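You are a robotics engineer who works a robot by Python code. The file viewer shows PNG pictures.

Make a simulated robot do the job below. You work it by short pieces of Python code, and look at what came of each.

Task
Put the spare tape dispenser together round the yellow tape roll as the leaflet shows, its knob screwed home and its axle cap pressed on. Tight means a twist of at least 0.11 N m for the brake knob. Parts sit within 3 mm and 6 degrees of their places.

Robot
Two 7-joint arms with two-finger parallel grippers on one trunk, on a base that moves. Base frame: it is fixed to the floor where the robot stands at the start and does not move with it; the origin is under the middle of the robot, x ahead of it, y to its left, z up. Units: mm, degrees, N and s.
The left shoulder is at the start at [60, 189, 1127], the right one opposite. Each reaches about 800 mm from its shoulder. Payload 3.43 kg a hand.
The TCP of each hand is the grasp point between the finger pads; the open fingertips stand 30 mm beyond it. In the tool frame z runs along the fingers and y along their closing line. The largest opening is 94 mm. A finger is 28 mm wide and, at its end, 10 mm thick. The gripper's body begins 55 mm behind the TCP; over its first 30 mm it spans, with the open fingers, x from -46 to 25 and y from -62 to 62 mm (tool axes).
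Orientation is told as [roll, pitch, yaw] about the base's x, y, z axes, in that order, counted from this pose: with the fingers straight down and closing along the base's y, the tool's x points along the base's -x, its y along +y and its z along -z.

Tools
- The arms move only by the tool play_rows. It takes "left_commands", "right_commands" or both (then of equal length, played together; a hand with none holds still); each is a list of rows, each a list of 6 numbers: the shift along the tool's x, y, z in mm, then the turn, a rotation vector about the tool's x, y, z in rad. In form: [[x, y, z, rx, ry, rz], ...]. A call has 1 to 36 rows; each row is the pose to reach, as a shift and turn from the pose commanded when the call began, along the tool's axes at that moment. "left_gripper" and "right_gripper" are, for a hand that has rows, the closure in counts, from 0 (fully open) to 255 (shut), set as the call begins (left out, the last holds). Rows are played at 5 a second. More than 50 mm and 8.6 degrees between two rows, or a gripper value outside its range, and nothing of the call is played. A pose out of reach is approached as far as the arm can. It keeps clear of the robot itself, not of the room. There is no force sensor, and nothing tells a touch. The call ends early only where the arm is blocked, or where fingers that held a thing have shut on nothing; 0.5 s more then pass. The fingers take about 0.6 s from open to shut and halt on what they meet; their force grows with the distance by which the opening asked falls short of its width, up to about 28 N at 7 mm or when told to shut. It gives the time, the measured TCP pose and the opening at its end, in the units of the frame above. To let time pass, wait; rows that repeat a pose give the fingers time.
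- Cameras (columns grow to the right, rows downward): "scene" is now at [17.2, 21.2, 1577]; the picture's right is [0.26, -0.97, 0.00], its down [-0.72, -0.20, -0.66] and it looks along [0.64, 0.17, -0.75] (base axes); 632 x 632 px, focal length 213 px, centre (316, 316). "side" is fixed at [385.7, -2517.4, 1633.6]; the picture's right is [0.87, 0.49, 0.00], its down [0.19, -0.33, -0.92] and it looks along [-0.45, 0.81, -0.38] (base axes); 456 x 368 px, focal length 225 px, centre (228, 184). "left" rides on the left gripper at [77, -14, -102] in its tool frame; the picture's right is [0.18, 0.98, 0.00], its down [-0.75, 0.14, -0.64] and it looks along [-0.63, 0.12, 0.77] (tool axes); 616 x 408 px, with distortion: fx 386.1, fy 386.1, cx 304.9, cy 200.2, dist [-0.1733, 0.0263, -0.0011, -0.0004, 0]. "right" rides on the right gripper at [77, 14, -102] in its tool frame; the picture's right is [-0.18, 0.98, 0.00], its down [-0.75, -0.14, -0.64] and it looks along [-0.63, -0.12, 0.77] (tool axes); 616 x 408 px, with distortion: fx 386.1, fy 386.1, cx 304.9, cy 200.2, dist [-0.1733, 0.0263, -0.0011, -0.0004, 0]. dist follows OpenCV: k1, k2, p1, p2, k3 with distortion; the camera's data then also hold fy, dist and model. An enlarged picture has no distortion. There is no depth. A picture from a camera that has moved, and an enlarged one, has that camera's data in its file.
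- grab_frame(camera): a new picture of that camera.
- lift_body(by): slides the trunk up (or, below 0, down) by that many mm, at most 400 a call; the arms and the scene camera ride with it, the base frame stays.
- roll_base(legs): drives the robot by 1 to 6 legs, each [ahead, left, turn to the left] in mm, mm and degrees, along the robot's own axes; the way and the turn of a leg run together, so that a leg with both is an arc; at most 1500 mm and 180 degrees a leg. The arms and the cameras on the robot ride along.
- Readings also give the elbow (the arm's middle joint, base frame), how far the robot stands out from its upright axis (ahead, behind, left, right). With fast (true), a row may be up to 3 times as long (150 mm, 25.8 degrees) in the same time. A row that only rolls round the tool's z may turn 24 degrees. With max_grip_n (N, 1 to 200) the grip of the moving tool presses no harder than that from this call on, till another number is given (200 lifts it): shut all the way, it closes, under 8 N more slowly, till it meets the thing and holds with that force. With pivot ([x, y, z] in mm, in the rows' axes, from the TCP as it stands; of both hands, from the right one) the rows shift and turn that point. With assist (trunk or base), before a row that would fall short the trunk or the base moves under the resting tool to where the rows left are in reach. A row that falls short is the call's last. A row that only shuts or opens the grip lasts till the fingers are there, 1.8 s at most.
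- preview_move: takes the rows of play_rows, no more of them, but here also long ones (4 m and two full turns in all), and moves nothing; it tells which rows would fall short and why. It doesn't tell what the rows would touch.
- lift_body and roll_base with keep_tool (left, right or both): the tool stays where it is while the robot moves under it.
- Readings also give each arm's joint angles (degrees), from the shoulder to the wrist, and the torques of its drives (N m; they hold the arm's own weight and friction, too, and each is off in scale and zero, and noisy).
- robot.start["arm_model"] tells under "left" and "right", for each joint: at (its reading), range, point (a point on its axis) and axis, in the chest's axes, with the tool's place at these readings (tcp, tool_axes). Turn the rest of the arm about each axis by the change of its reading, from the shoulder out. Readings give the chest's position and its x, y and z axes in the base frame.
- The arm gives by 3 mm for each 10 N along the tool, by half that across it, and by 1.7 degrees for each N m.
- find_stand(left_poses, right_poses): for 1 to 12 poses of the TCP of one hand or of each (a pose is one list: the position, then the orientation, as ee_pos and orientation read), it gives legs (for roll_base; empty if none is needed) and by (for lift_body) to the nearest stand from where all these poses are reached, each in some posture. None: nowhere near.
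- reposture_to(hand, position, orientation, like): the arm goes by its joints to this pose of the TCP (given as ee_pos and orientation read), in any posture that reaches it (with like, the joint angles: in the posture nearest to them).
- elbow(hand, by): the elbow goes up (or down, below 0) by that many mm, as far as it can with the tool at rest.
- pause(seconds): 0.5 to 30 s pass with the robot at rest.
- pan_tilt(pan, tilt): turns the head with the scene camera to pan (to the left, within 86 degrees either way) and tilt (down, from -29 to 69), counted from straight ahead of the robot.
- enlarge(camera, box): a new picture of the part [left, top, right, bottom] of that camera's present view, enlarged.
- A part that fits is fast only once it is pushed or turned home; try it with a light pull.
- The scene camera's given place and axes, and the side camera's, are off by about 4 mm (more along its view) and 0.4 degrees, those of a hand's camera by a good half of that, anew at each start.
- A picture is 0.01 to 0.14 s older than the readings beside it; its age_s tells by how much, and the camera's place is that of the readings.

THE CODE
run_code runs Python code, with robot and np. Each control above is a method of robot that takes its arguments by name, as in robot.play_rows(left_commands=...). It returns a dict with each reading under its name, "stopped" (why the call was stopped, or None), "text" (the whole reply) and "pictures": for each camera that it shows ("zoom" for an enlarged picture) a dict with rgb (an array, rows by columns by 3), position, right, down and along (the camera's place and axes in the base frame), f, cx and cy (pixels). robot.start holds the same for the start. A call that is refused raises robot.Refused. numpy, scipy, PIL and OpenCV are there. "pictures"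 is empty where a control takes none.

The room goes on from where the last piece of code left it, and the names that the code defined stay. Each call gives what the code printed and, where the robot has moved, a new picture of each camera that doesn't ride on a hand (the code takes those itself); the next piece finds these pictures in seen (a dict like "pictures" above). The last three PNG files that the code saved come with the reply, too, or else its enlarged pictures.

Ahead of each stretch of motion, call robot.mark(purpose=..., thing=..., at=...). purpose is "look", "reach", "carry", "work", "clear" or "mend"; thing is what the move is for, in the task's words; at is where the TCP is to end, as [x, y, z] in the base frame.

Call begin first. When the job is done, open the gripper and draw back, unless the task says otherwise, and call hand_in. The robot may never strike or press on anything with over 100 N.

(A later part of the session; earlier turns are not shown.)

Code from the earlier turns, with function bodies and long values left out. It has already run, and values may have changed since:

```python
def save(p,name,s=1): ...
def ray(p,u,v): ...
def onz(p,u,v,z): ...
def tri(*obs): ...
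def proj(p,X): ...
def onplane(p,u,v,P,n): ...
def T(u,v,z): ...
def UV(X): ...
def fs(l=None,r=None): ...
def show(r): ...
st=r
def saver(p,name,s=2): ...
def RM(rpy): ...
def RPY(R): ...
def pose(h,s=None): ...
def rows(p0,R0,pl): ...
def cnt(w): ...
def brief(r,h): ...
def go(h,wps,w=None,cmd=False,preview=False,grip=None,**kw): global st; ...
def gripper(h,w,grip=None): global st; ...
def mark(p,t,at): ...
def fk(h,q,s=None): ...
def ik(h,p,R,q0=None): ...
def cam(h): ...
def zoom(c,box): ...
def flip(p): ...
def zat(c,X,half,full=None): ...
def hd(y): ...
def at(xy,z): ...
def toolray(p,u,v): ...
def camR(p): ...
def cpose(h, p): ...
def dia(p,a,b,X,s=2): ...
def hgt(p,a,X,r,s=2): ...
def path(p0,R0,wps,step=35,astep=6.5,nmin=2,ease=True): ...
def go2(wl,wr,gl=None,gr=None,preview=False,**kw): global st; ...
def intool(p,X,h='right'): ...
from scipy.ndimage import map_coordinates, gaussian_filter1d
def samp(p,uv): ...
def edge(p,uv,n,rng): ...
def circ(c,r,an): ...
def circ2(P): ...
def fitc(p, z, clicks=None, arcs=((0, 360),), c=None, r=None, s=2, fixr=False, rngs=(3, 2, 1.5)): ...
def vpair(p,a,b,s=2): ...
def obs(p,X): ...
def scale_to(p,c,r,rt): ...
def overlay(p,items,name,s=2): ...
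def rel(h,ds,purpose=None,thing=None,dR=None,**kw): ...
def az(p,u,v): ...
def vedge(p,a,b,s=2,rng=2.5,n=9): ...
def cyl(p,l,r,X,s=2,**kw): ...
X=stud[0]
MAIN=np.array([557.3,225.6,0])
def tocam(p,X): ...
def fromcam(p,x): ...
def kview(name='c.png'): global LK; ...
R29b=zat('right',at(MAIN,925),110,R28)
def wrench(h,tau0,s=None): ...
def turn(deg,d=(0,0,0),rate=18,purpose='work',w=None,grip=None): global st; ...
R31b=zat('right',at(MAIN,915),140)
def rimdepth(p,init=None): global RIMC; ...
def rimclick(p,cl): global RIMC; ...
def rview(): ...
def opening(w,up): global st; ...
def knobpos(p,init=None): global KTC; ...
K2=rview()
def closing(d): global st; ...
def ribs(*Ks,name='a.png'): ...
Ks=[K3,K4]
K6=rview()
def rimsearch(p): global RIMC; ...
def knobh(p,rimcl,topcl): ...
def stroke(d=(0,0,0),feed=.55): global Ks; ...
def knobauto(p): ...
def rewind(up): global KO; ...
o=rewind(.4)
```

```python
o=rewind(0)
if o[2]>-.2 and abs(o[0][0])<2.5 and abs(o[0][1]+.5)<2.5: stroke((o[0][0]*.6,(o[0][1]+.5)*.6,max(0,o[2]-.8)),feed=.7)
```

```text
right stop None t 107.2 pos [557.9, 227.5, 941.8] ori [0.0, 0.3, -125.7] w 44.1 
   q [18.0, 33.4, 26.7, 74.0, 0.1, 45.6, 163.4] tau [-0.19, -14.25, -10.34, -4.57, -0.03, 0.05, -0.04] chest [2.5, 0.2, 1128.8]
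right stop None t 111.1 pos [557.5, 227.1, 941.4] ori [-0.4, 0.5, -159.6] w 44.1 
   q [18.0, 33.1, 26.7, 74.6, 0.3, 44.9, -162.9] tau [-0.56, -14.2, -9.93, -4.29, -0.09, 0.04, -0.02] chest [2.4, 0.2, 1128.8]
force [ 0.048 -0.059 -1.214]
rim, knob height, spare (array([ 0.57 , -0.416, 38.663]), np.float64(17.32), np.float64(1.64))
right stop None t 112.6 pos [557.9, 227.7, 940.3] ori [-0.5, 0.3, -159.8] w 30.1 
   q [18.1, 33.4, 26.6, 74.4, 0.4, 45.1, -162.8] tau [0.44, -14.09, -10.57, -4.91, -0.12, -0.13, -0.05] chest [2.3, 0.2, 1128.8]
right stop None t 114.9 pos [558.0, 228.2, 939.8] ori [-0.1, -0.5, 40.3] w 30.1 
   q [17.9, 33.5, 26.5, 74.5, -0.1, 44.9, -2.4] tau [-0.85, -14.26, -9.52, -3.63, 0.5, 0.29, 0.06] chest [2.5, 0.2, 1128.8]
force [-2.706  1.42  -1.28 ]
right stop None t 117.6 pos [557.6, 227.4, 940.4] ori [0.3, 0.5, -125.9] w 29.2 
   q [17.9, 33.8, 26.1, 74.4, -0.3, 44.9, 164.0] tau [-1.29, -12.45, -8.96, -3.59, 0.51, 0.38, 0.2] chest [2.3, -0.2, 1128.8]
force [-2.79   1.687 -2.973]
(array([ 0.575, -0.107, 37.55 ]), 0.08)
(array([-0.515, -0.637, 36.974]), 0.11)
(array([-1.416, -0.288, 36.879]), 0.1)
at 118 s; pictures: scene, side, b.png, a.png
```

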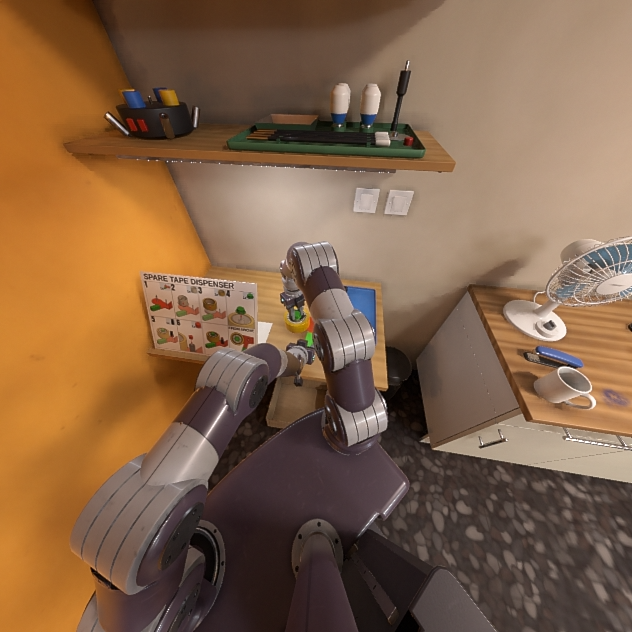

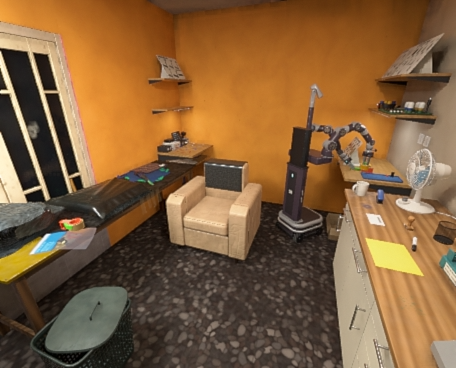

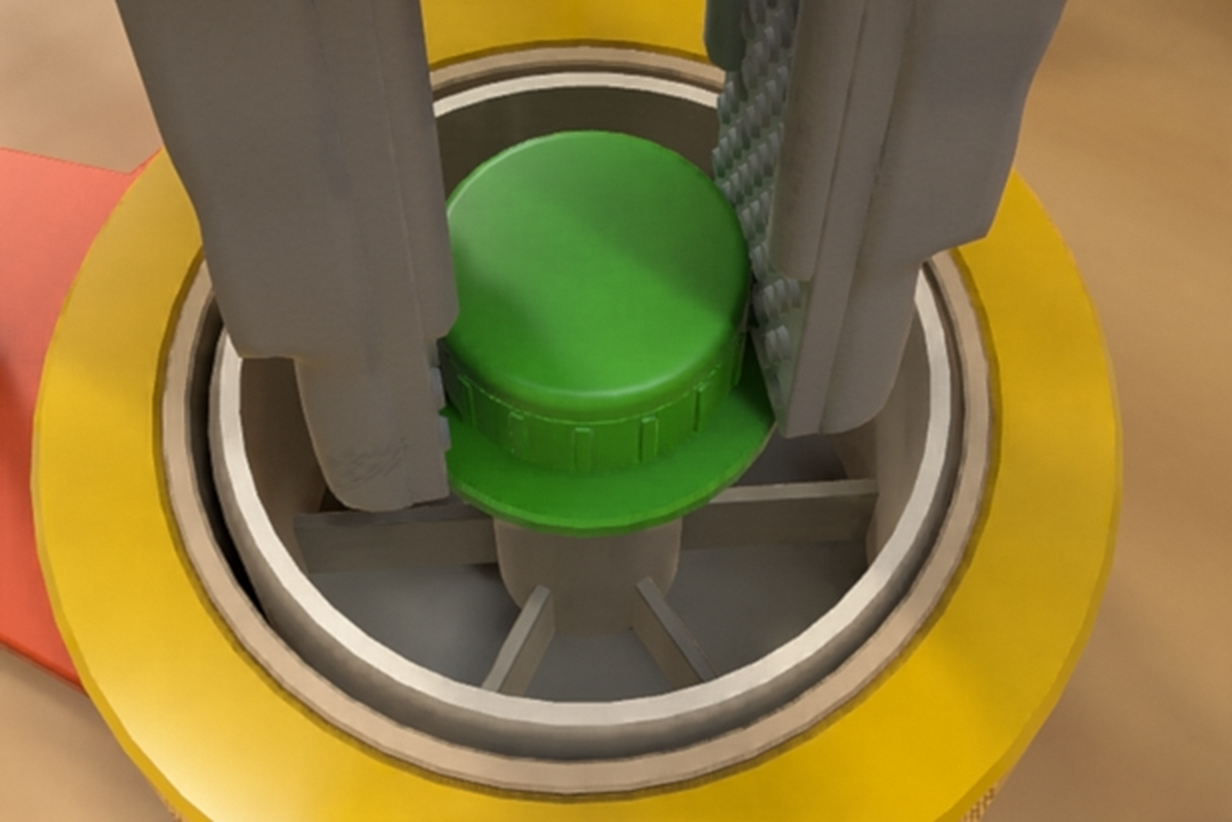

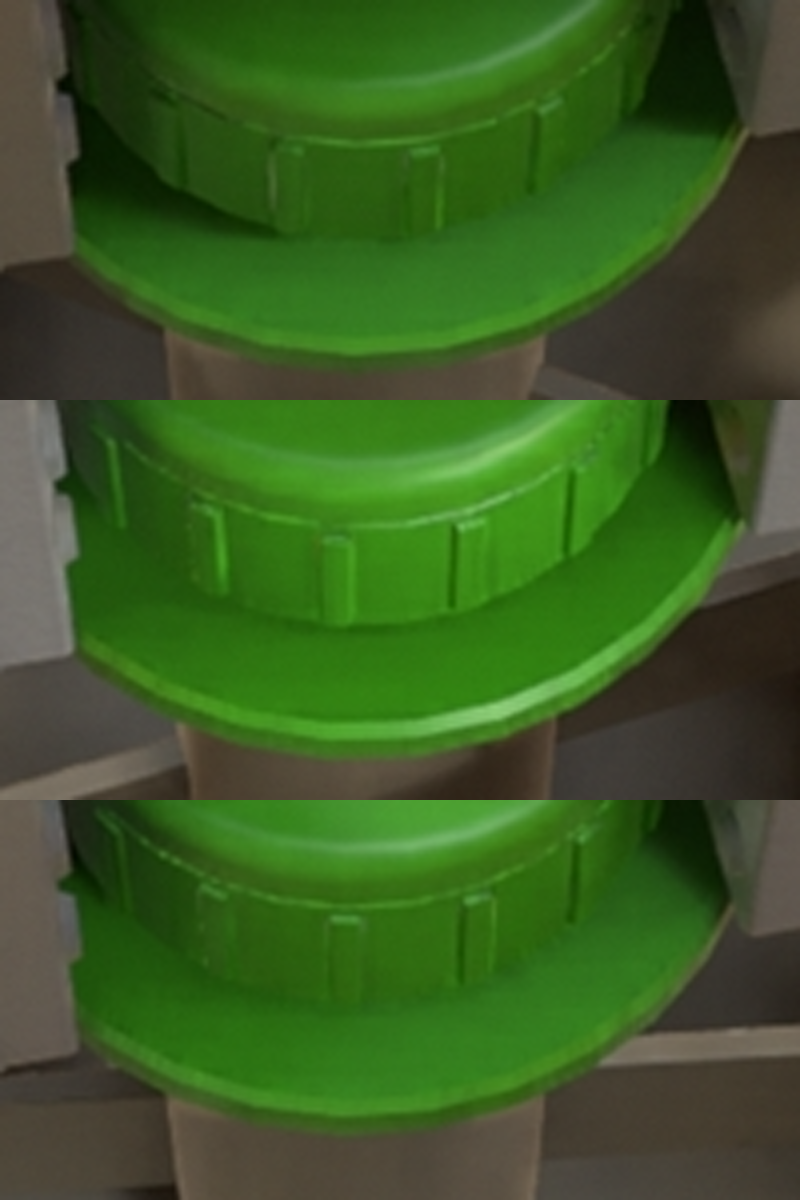

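```python
brief(st,'left');print([knobauto(k)[1] for k in Ks])
mark('work','brake knob',pose('right')[0])
st=robot.play_rows(right_commands=[[0,0,0,0,0,float(np.radians(a))] for a in (1,2.5,4,5.5)],max_grip_n=14);brief(st,'right');brief(st,'left')
K9=rview();print(knobauto(K9));ribs(Ks[-1],K9);save(K9,'b.png',2)
```

```text
left stop None t 117.6 pos [435.5, 143.5, 886.9] ori [-0.1, -45.0, 4.0] w 33.8 
   q [-58.8, 35.6, 42.9, 73.8, 16.1, -17.9, -10.4] tau [-0.62, -14.76, -11.28, -5.71, -0.11, -1.2, -0.03] chest [2.3, -0.2, 1128.8]
[np.float64(17.26), np.float64(15.96), np.float64(16.58)]
right stop None t 118.6 pos [556.3, 226.8, 940.2] ori [0.1, 0.5, -130.8] w 29.4 
   q [17.9, 33.7, 26.2, 74.6, -0.2, 44.9, 168.9] tau [-1.85, -12.26, -9.07, -3.73, 0.79, 0.22, 0.24] chest [2.1, -0.3, 1128.8]
left stop None t 118.6 pos [435.5, 143.6, 886.9] ori [-0.1, -45.0, 4.0] w 33.8 
   q [-58.8, 35.6, 42.9, 73.8, 16.0, -17.9, -10.3] tau [-1.0, -15.21, -11.28, -5.24, -0.13, -1.24, -0.03] chest [2.1, -0.3, 1128.8]
(array([-0.177, -0.439, 36.866]), np.float64(16.7), np.float64(0.47))
at 119 s; pictures: scene, side, a.png, b.png
```

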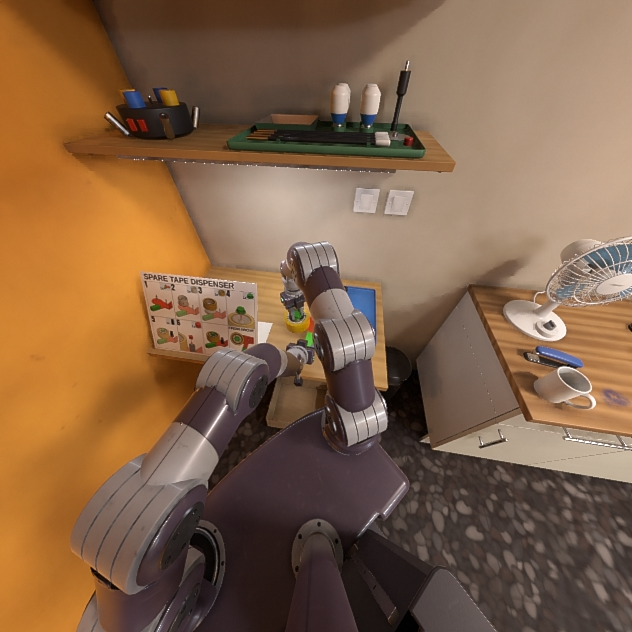

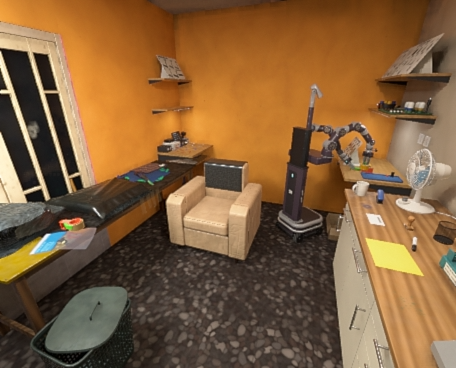

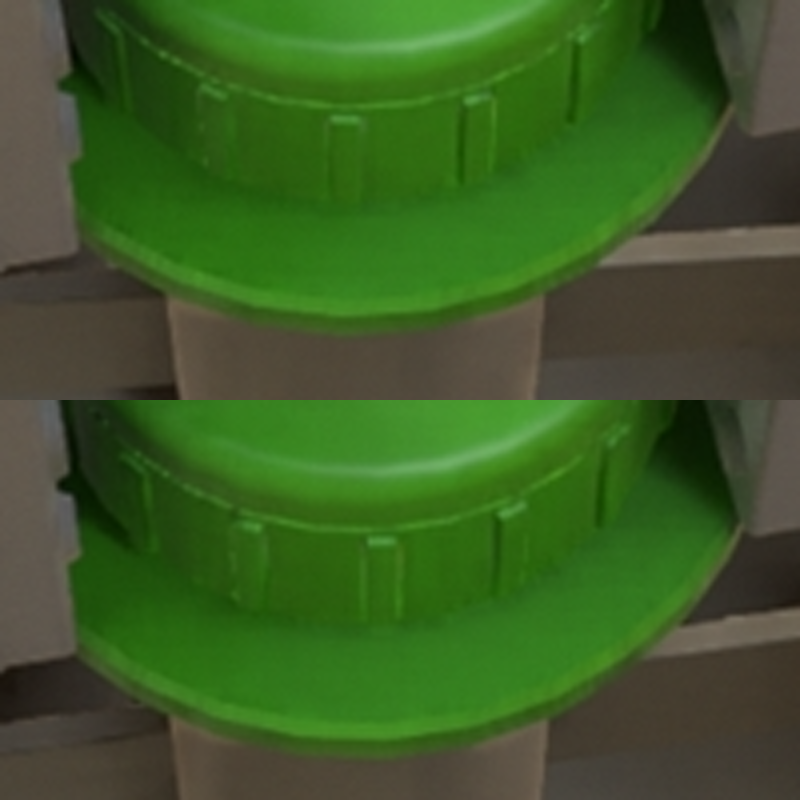

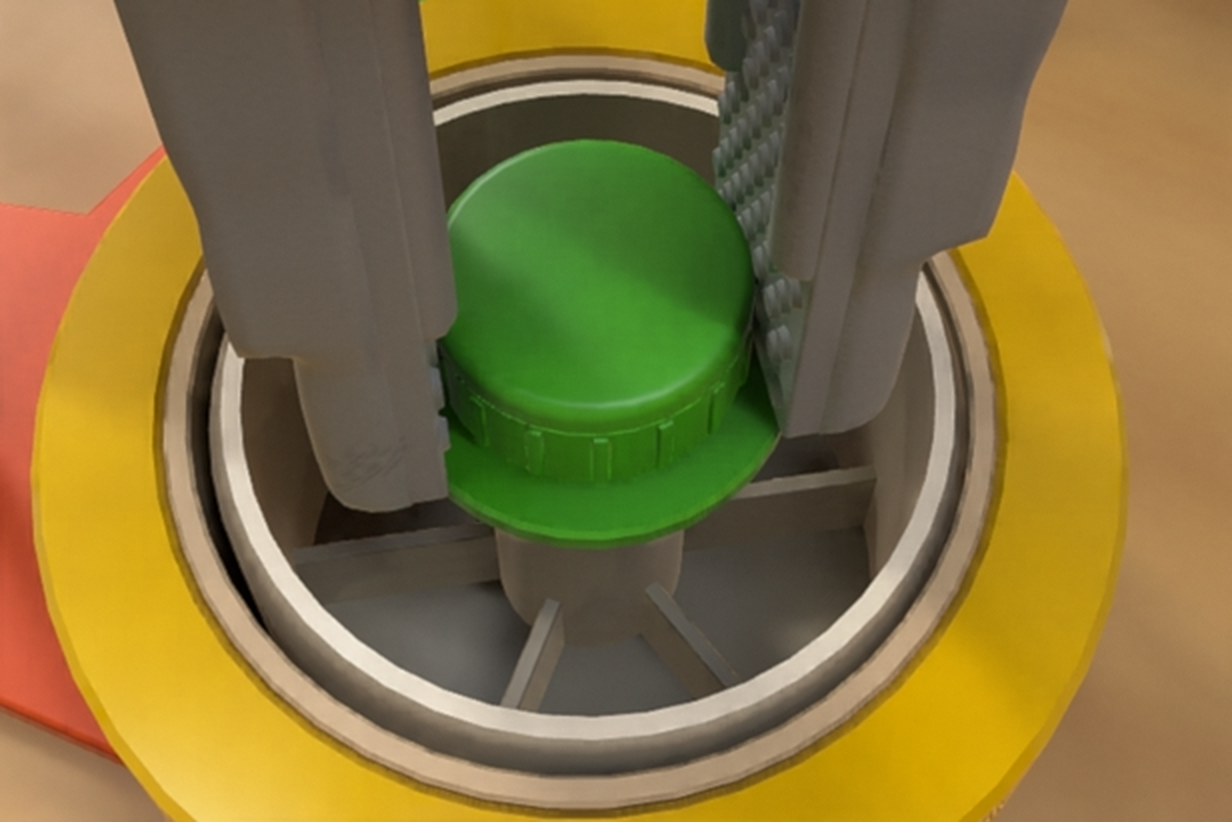

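```python
mark('clear','brake knob',pose('right')[0]+[0,0,30])
st=robot.play_rows(left_commands=[[0]*6],right_commands=[[0]*6],left_gripper=0,right_gripper=cnt(44),max_grip_n=200);brief(st,'right');brief(st,'left')
ROL=np.array([790.5,74,902.5]);p,R=pose('right')
WR=[(p+[0,-1,28],[0,0,-118]),(T(640,60,976),[0,-1,-60]),(T(715,-20,970),[0,-10,0]),(at(ROL-18*hd(48),945),[0,-19,48])]
WL=[(T(410,71,922),[0,-45,4.7])]
pl=go2(WL,WR,preview=True,astep=7.6)
print(ik('right',at(ROL-4*hd(48),903),[0,-19,48],[50,50,30,30,10,45,-50]))
for tl in (3,4,5,6): print(tl,ik('right',[751,62,887],[tl,0,99],[50,50,30,30,0,45,-90]),RM([tl,0,99])[:,2])
```

```text
right stop None t 119.5 pos [557.0, 228.4, 939.1] ori [0.1, 0.4, -131.6] w 44.2 
   q [17.9, 33.9, 26.2, 74.5, -0.2, 44.9, 169.6] tau [-0.1, -14.76, -10.06, -4.2, -0.04, -0.03, -0.07] chest [2.6, 0.4, 1128.8]
left stop None t 119.5 pos [435.5, 144.1, 887.4] ori [-0.1, -44.7, 4.0] w 94.1 
   q [-58.9, 35.9, 42.5, 73.7, 16.6, -17.5, -10.8] tau [-0.77, -15.08, -9.83, -3.86, 0.04, -0.89, 0.05] chest [2.6, 0.4, 1128.8]
26 every row is in reach
(array([ 47.7,  59.5,  27.6,  28.4,  15.6,  50.7, -48.4]), np.float64(0.0))
3 (array([ 43.8,  75.4, -12.4,  60.1,   0.1,  55. , -87.1]), np.float64(18.7)) [-0.052 -0.008 -0.999]
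4 (array([ 43.8,  75.3, -12.4,  60.4,   0.2,  55. , -87.2]), np.float64(21.8)) [-0.069 -0.011 -0.998]
5 (array([ 43.9,  75.2, -12.4,  60.7,   0.3,  55. , -87.2]), np.float64(24.9)) [-0.086 -0.014 -0.996]
6 (array([ 43.9,  75.1, -12.4,  61. ,   0.3,  55. , -87.2]), np.float64(27.9)) [-0.103 -0.016 -0.995]
at 120 s; pictures: scene, side
```

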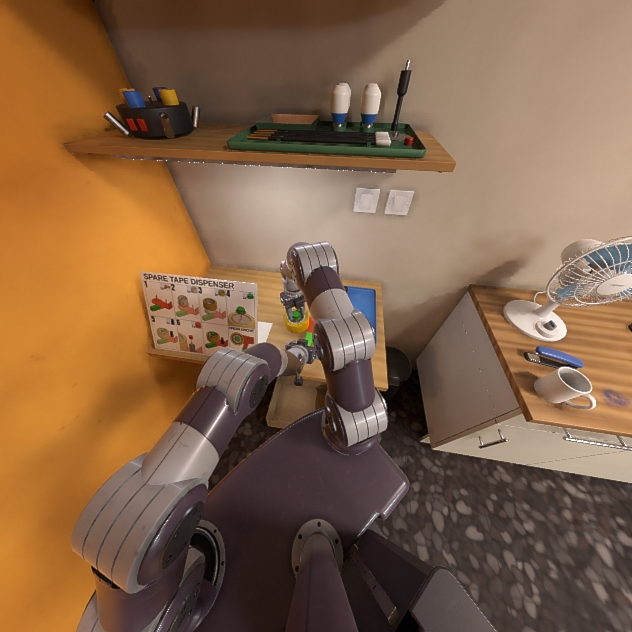

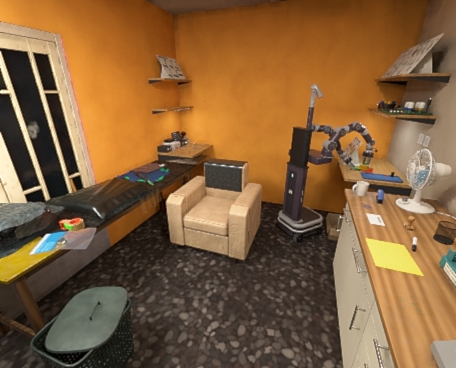

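```python
mark('reach','roller',WR[-1][0])
go2(WL,WR,astep=7.6)
R40=cam('right');saver(R40,'r.png');R40a=zat('right',ROL+[0,0,-22],130,R40);save(R40a,'a.png',2)
L40=cam('left');L40a=zat('left',at(MAIN,912),52,L40);save(L40a,'c.png',2)
L40b=zat('left',ROL+[0,0,-5],60,L40)
```

```text
left stop None t 125.2 pos [394.3, 134.0, 920.8] ori [-0.1, -45.1, 4.4] w 94.1 
   q [-60.8, 24.0, 45.8, 85.3, 19.2, -21.0, -11.2] tau [-0.66, -12.78, -9.87, -4.22, 0.06, -0.79, 0.02] chest [2.9, -0.4, 1128.8]
right stop None t 125.2 pos [778.7, 60.5, 943.2] ori [0.3, -19.1, 48.3] w 44.2 
   q [48.8, 55.6, 15.0, 48.0, 17.1, 48.1, -51.5] tau [0.02, -17.57, -11.48, -5.64, 0.13, -0.13, -0.05] chest [2.9, -0.4, 1128.8]
at 125 s; pictures: scene, side, r.png, a.png, c.png
```

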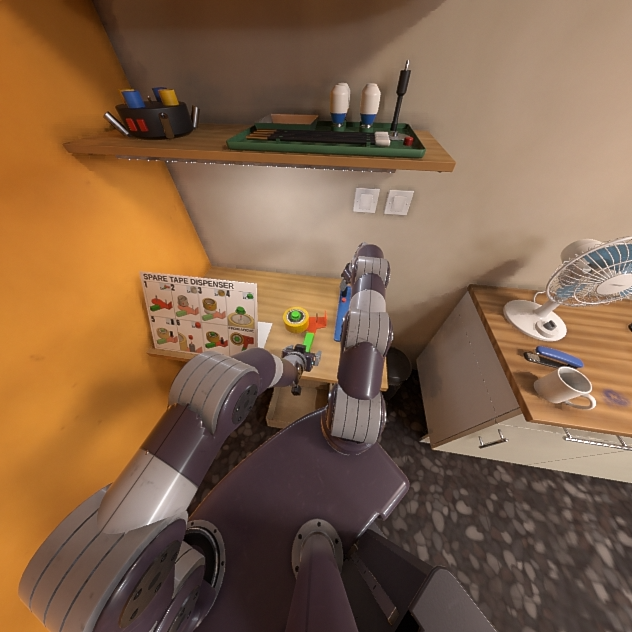

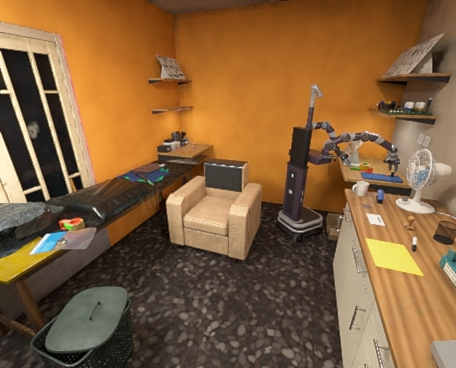

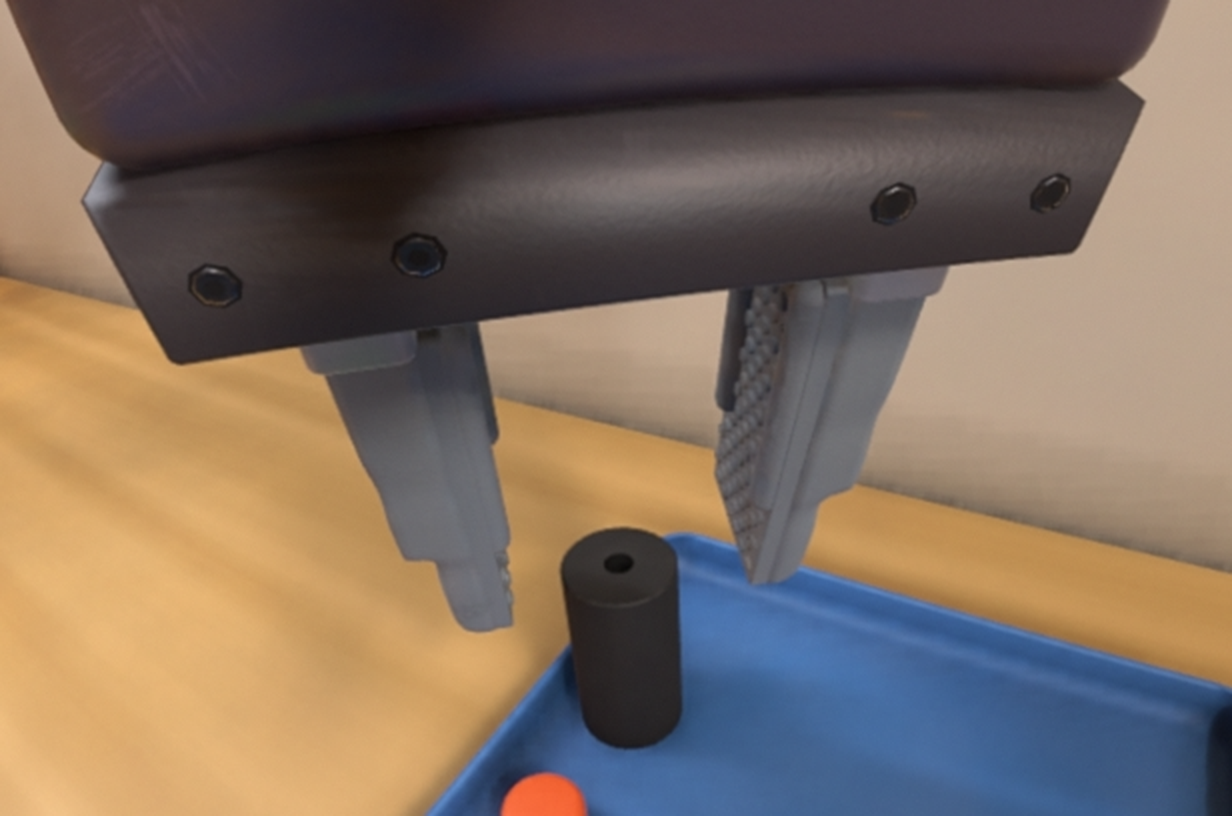

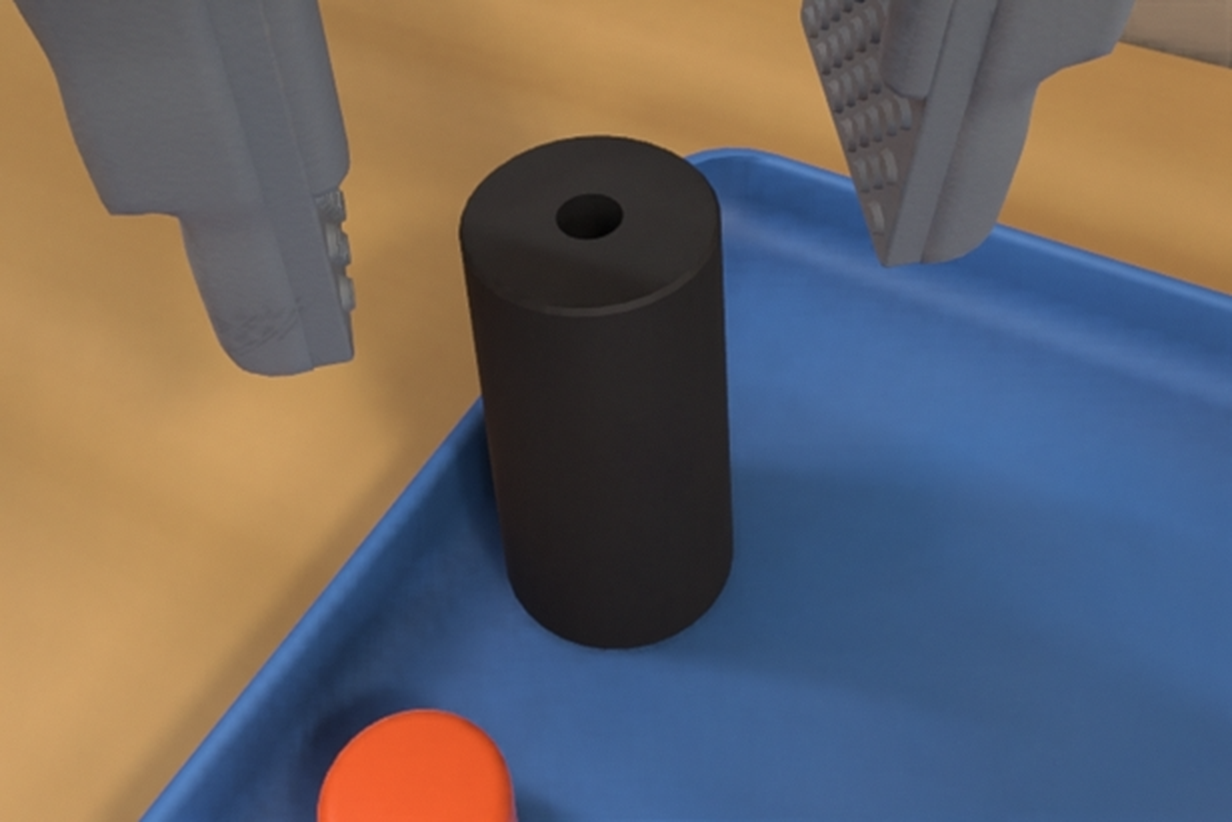

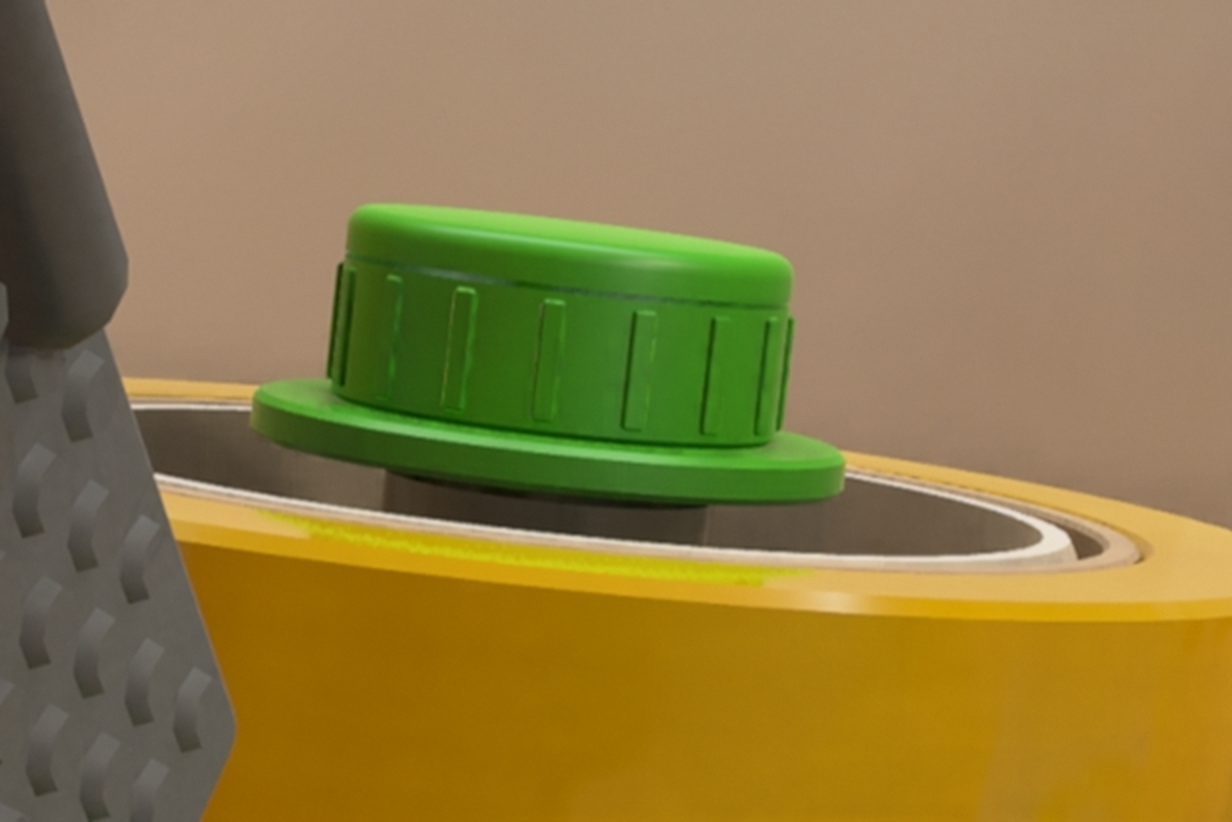

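```python
print('knob bottom over hub rim',hgt(L40a,(545,487),X,19.5)-hgt(L40a,(542,529),X,33.7))
rt=fitc(R40a,902.5,[(556,220),(590,194),(623,214),(589,239)],rngs=(2,1.5,1));print(rt,cyl(R40a,((464,260),(480,380)),((722,250),(732,540)),rt[0]))
print('bottom',hgt(R40a,(615,649),rt[0],12.5))
ROL=rt[0]+.5*hd(48)+.4*hd(138)
g=at(ROL-6.5*hd(48),909.5);d=g-cpose('right',R40a);p,R=pose('right');print(d)
mark('reach','roller',p+d)
go('right',[(p+d,[0,-19,48])],step=12)
R41=cam('right');R41a=zat('right',ROL+[0,0,-22],150,R41);save(R41a,'a.png',2)
```

```text
knob bottom over hub rim 1.1286193913549596
(array([790.98,  75.78, 902.5 ]), 3.292, 0.1) (np.float64(-0.04), np.float64(25.78))
bottom 852.4246484323047
[  8.972  10.097 -35.567]
right stop None t 127.1 pos [788.3, 70.7, 909.6] ori [-0.3, -18.9, 48.1] w 44.2 
   q [47.6, 62.3, 13.7, 43.4, 16.3, 46.6, -49.7] tau [-0.1, -18.26, -11.39, -5.26, 0.18, -0.16, -0.04] chest [3.1, 0.2, 1129.7]
at 127 s; pictures: scene, side, a.png
```

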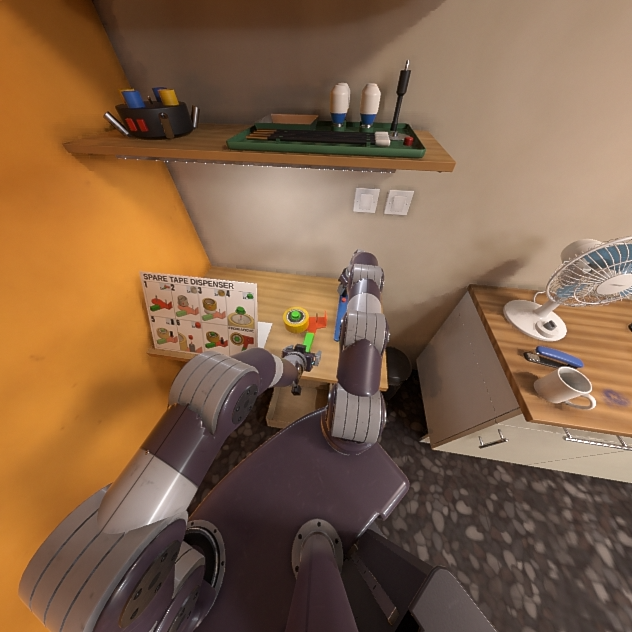

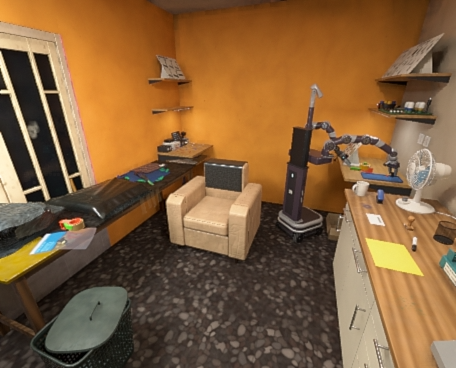

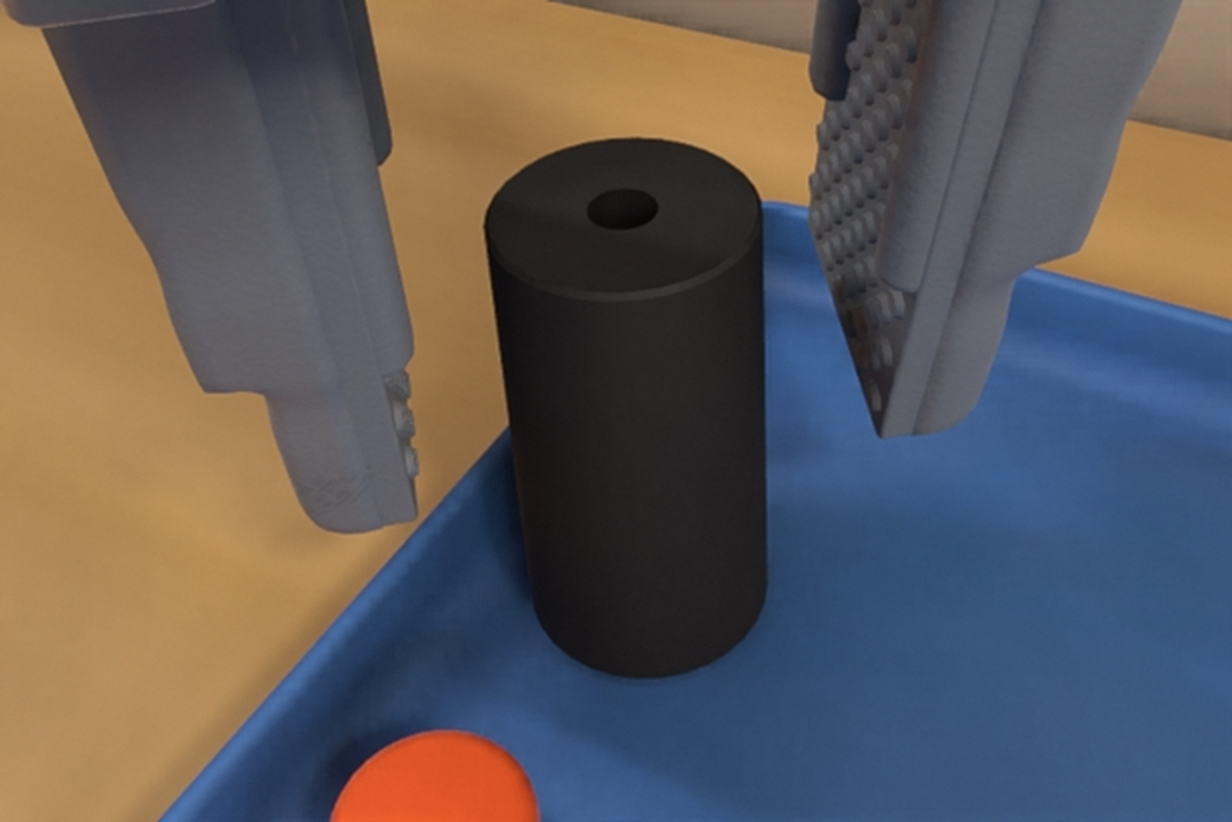

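```python
gripper('right',0)
R42=cam('right');R42a=zat('right',ROL+[0,0,-22],150,R41);save(R42a,'a.png',2)
AX=np.array([594,147.3,914.3]);p,R=pose('right')
W=[(p+[-2,-1,35],[-.2,-19,50]),(T(715,0,982),[-.2,-19,72]),(at(AX-6.3*hd(100),977),[-.2,-19,100])]
if 23<st['right_gripper_width']<29:
    mark('carry','roller',W[-1][0])
    go('right',W,w=0,step=19)
    R43=cam('right');R43a=zat('right',AX+[0,0,8],170,R43);save(R43a,'b.png',2)
    L43=cam('left');L43a=zat('left',AX+[0,0,6],60,L43);save(L43a,'c.png',2)
```

```text
right stop None t 127.7 pos [788.0, 70.0, 909.2] ori [-0.2, -19.0, 48.1] w 24.1 
   q [47.6, 62.3, 13.7, 43.5, 16.3, 46.7, -49.6] tau [0.0, -18.45, -11.76, -5.52, 0.19, -0.1, -0.05] chest [3.1, 0.2, 1129.7]
right stop None t 131.1 pos [596.0, 143.3, 976.7] ori [-0.2, -19.0, 99.8] w 24.1 
   q [38.0, 24.2, 31.9, 77.9, 26.4, 46.2, -100.4] tau [-0.63, -13.0, -10.23, -4.5, 0.32, 0.1, -0.01] chest [3.6, -1.5, 1130.1]
at 131 s; pictures: scene, side, a.png, b.png, c.png
```

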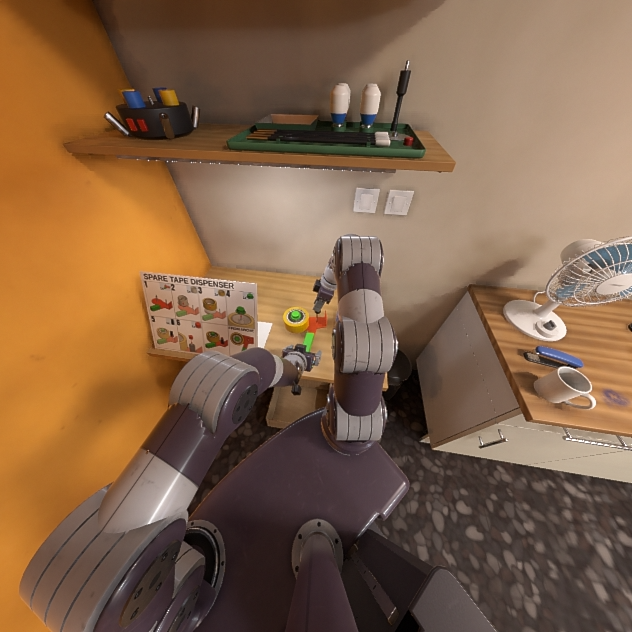

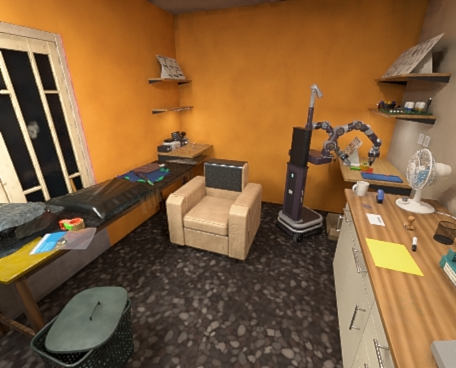

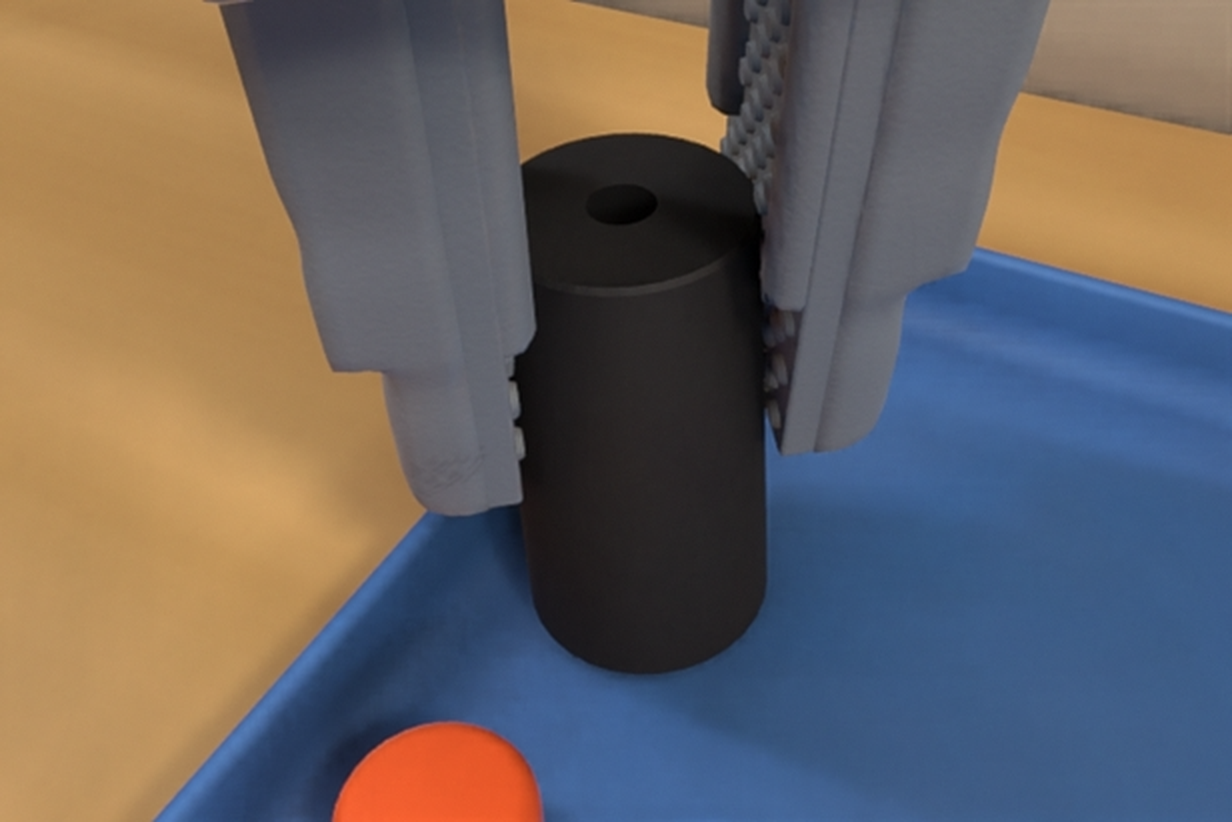

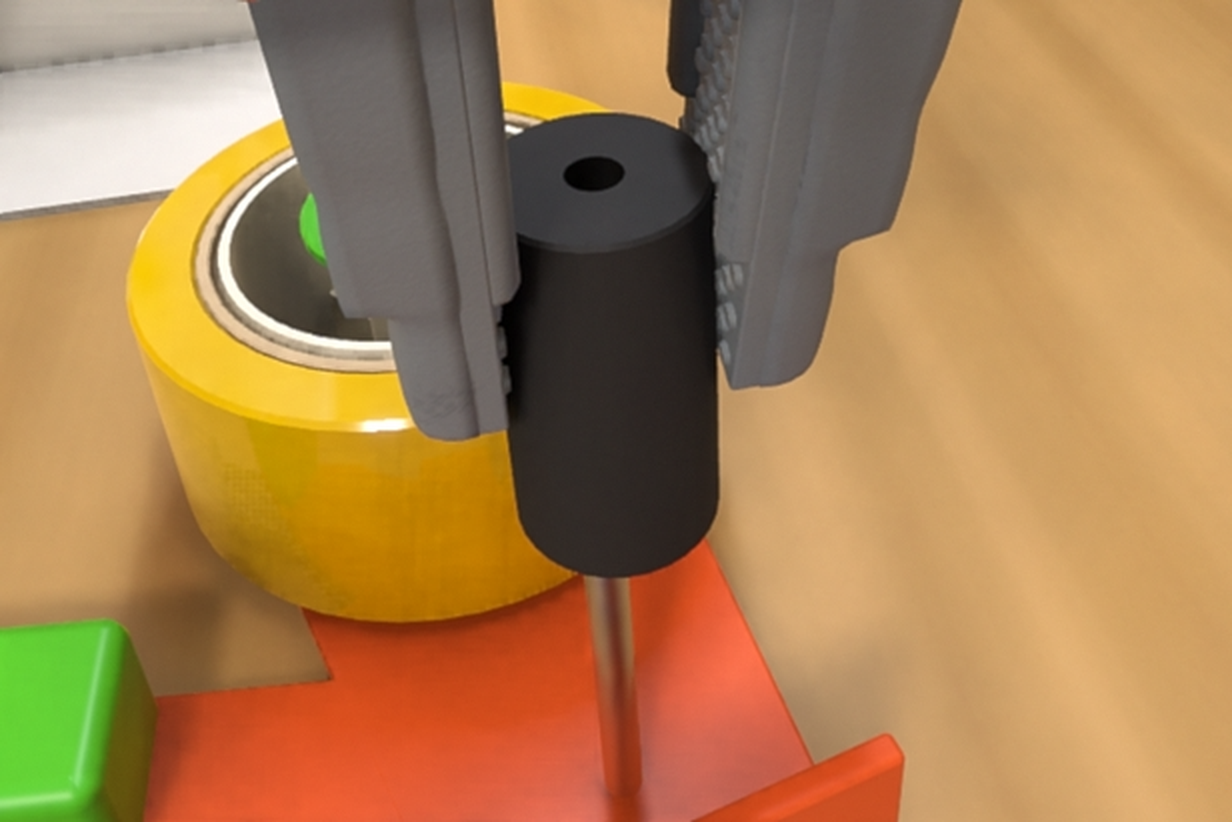

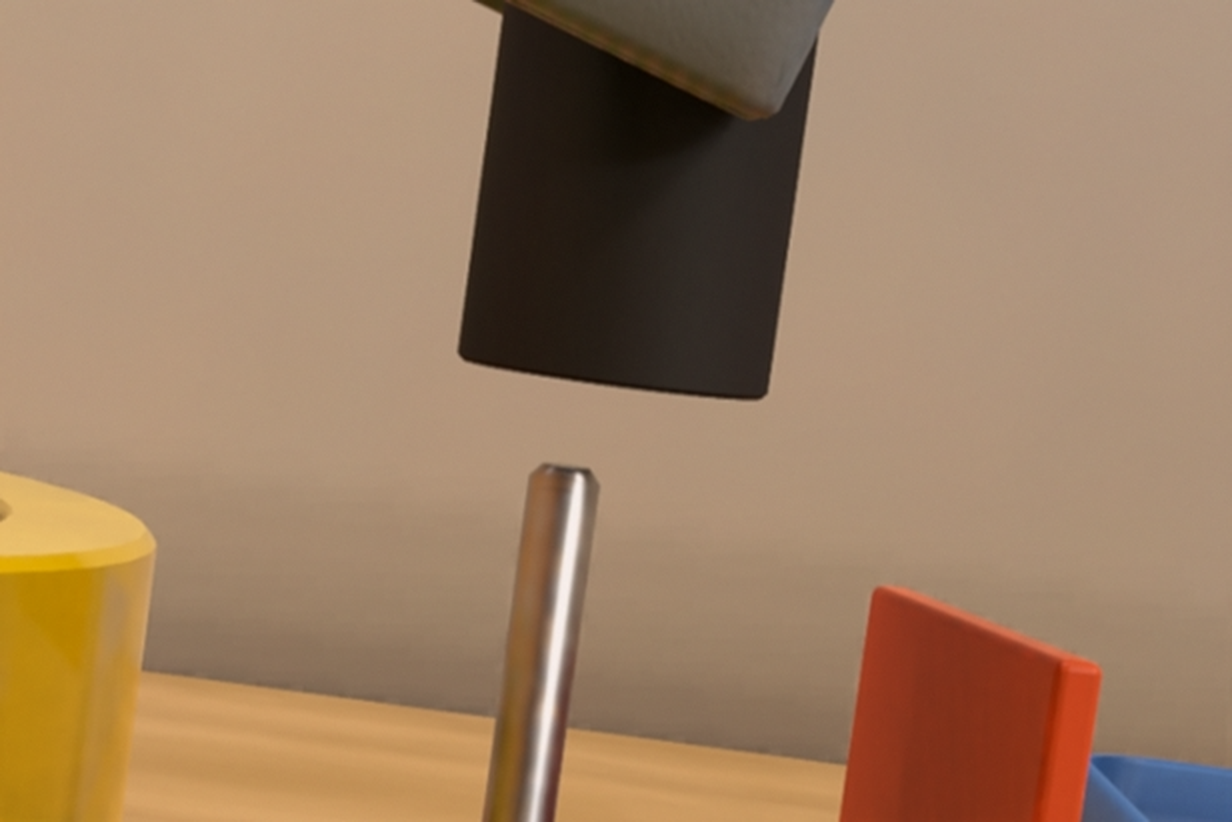

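```python
def solve2(pL,oL,pR,oR,X):
    N=[]
    for p in(pL,pR):
        d=(np.array(X)-p['position'])[:2];d/=np.linalg.norm(d);N.append([-d[1],d[0]])
    return np.linalg.solve(N,[oL,oR])
a=cyl(L43a,((470,260),(460,340)),((779,300),(769,385)),AX);a2=cyl(L43a,((500,25),(490,105)),((812,60),(802,140)),AX);b=cyl(L43a,((527,490),(513,600)),((598,497),(583,605)),AX);b2=cyl(L43a,((497,730),(485,815)),((566,740),(556,815)),AX);print(a,a2,b,b2)
c=cyl(R43a,((510,445),(517,505)),((718,420),(719,490)),AX);d=cyl(R43a,((586,585),(592,650)),((630,585),(634,650)),AX);print(c,d)
t=fitc(R43a,970,[(564,176),(594,156),(624,171),(594,191)],rngs=(2,1.5,1));dd=(AX-R43a['position'])[:2];dd/=np.linalg.norm(dd);print(t,(t[0]-AX)[:2]@[-dd[1],dd[0]])
off=solve2(L43a,b[0]-a[0],R43a,d[0]-c[0],AX);print('move',off,'gap',hgt(L43a,(613,383),AX,12.4)-hgt(L43a,(566,466),AX,0),hgt(L43a,(566,466),AX,0))
print('axle',AX[:2]+solve2(L43a,b[0],R43a,d[0],AX))
```

```text
(np.float64(0.27), np.float64(25.93)) (np.float64(0.3), np.float64(25.92)) (np.float64(2.95), np.float64(5.97)) (np.float64(2.92), np.float64(5.96))
(np.float64(-0.39), np.float64(25.78)) (np.float64(1.78), np.float64(5.67))
(array([594.393, 146.839, 970.   ]), 3.232, 0.1) -0.37264242825719773
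move [-2.28   2.438] gap 8.003181280778676 915.3442683491669
axle [592.096 150.053]
at 131 s; pictures: none, as the robot has not moved
```

```python
def autocyl(p,X,r,z0,z1,rng=6):
    X=np.array(X,float)
    for rg in (rng,2):
        d=(X-p['position'])[:2];D=np.linalg.norm(d);d/=D;n=np.array([-d[1],d[0]]);k=np.sqrt(1-(r/D)**2)
        E=[[proj(p,at(X[:2]+s*r*k*n-r*r/D*d,z))[0] for z in(z0,z1)] for s in(1,-1)]
        o,dm=cyl(p,E[0],E[1],X,s=1,rng=rg);X=at(X[:2]+o*n,X[2])
    return X,dm,n
def offs(p,A,ra,za,B,rb,zb,rng=7):
    Xa,da,n=autocyl(p,A,ra,*za,rng=rng);Xb,db,_=autocyl(p,B,rb,*zb,rng=rng);o=float((Xb-Xa)[:2]@n);print('  part d',da,'post d',db,'post is left by',round(o,2));return o
AX=np.array([592.1,150.05,915.3])
rel('right',[[-2.3,2.45,-6]],'carry','roller',step=3)
R44a=zat('right',AX+[0,0,8],170,R43);save(R44a,'b.png',2)
L44a=zat('left',AX+[0,0,4],60,L43);save(L44a,'c.png',2)
```

```text
right stop None t 132.4 pos [594.2, 144.9, 971.0] ori [-0.2, -19.0, 99.8] w 24.1 
   q [37.6, 24.3, 32.4, 78.1, 26.8, 45.3, -100.7] tau [0.02, -13.52, -10.01, -4.3, 0.29, 0.12, -0.06] chest [3.6, -1.4, 1130.1]
at 132 s; pictures: scene, side, b.png, c.png
```

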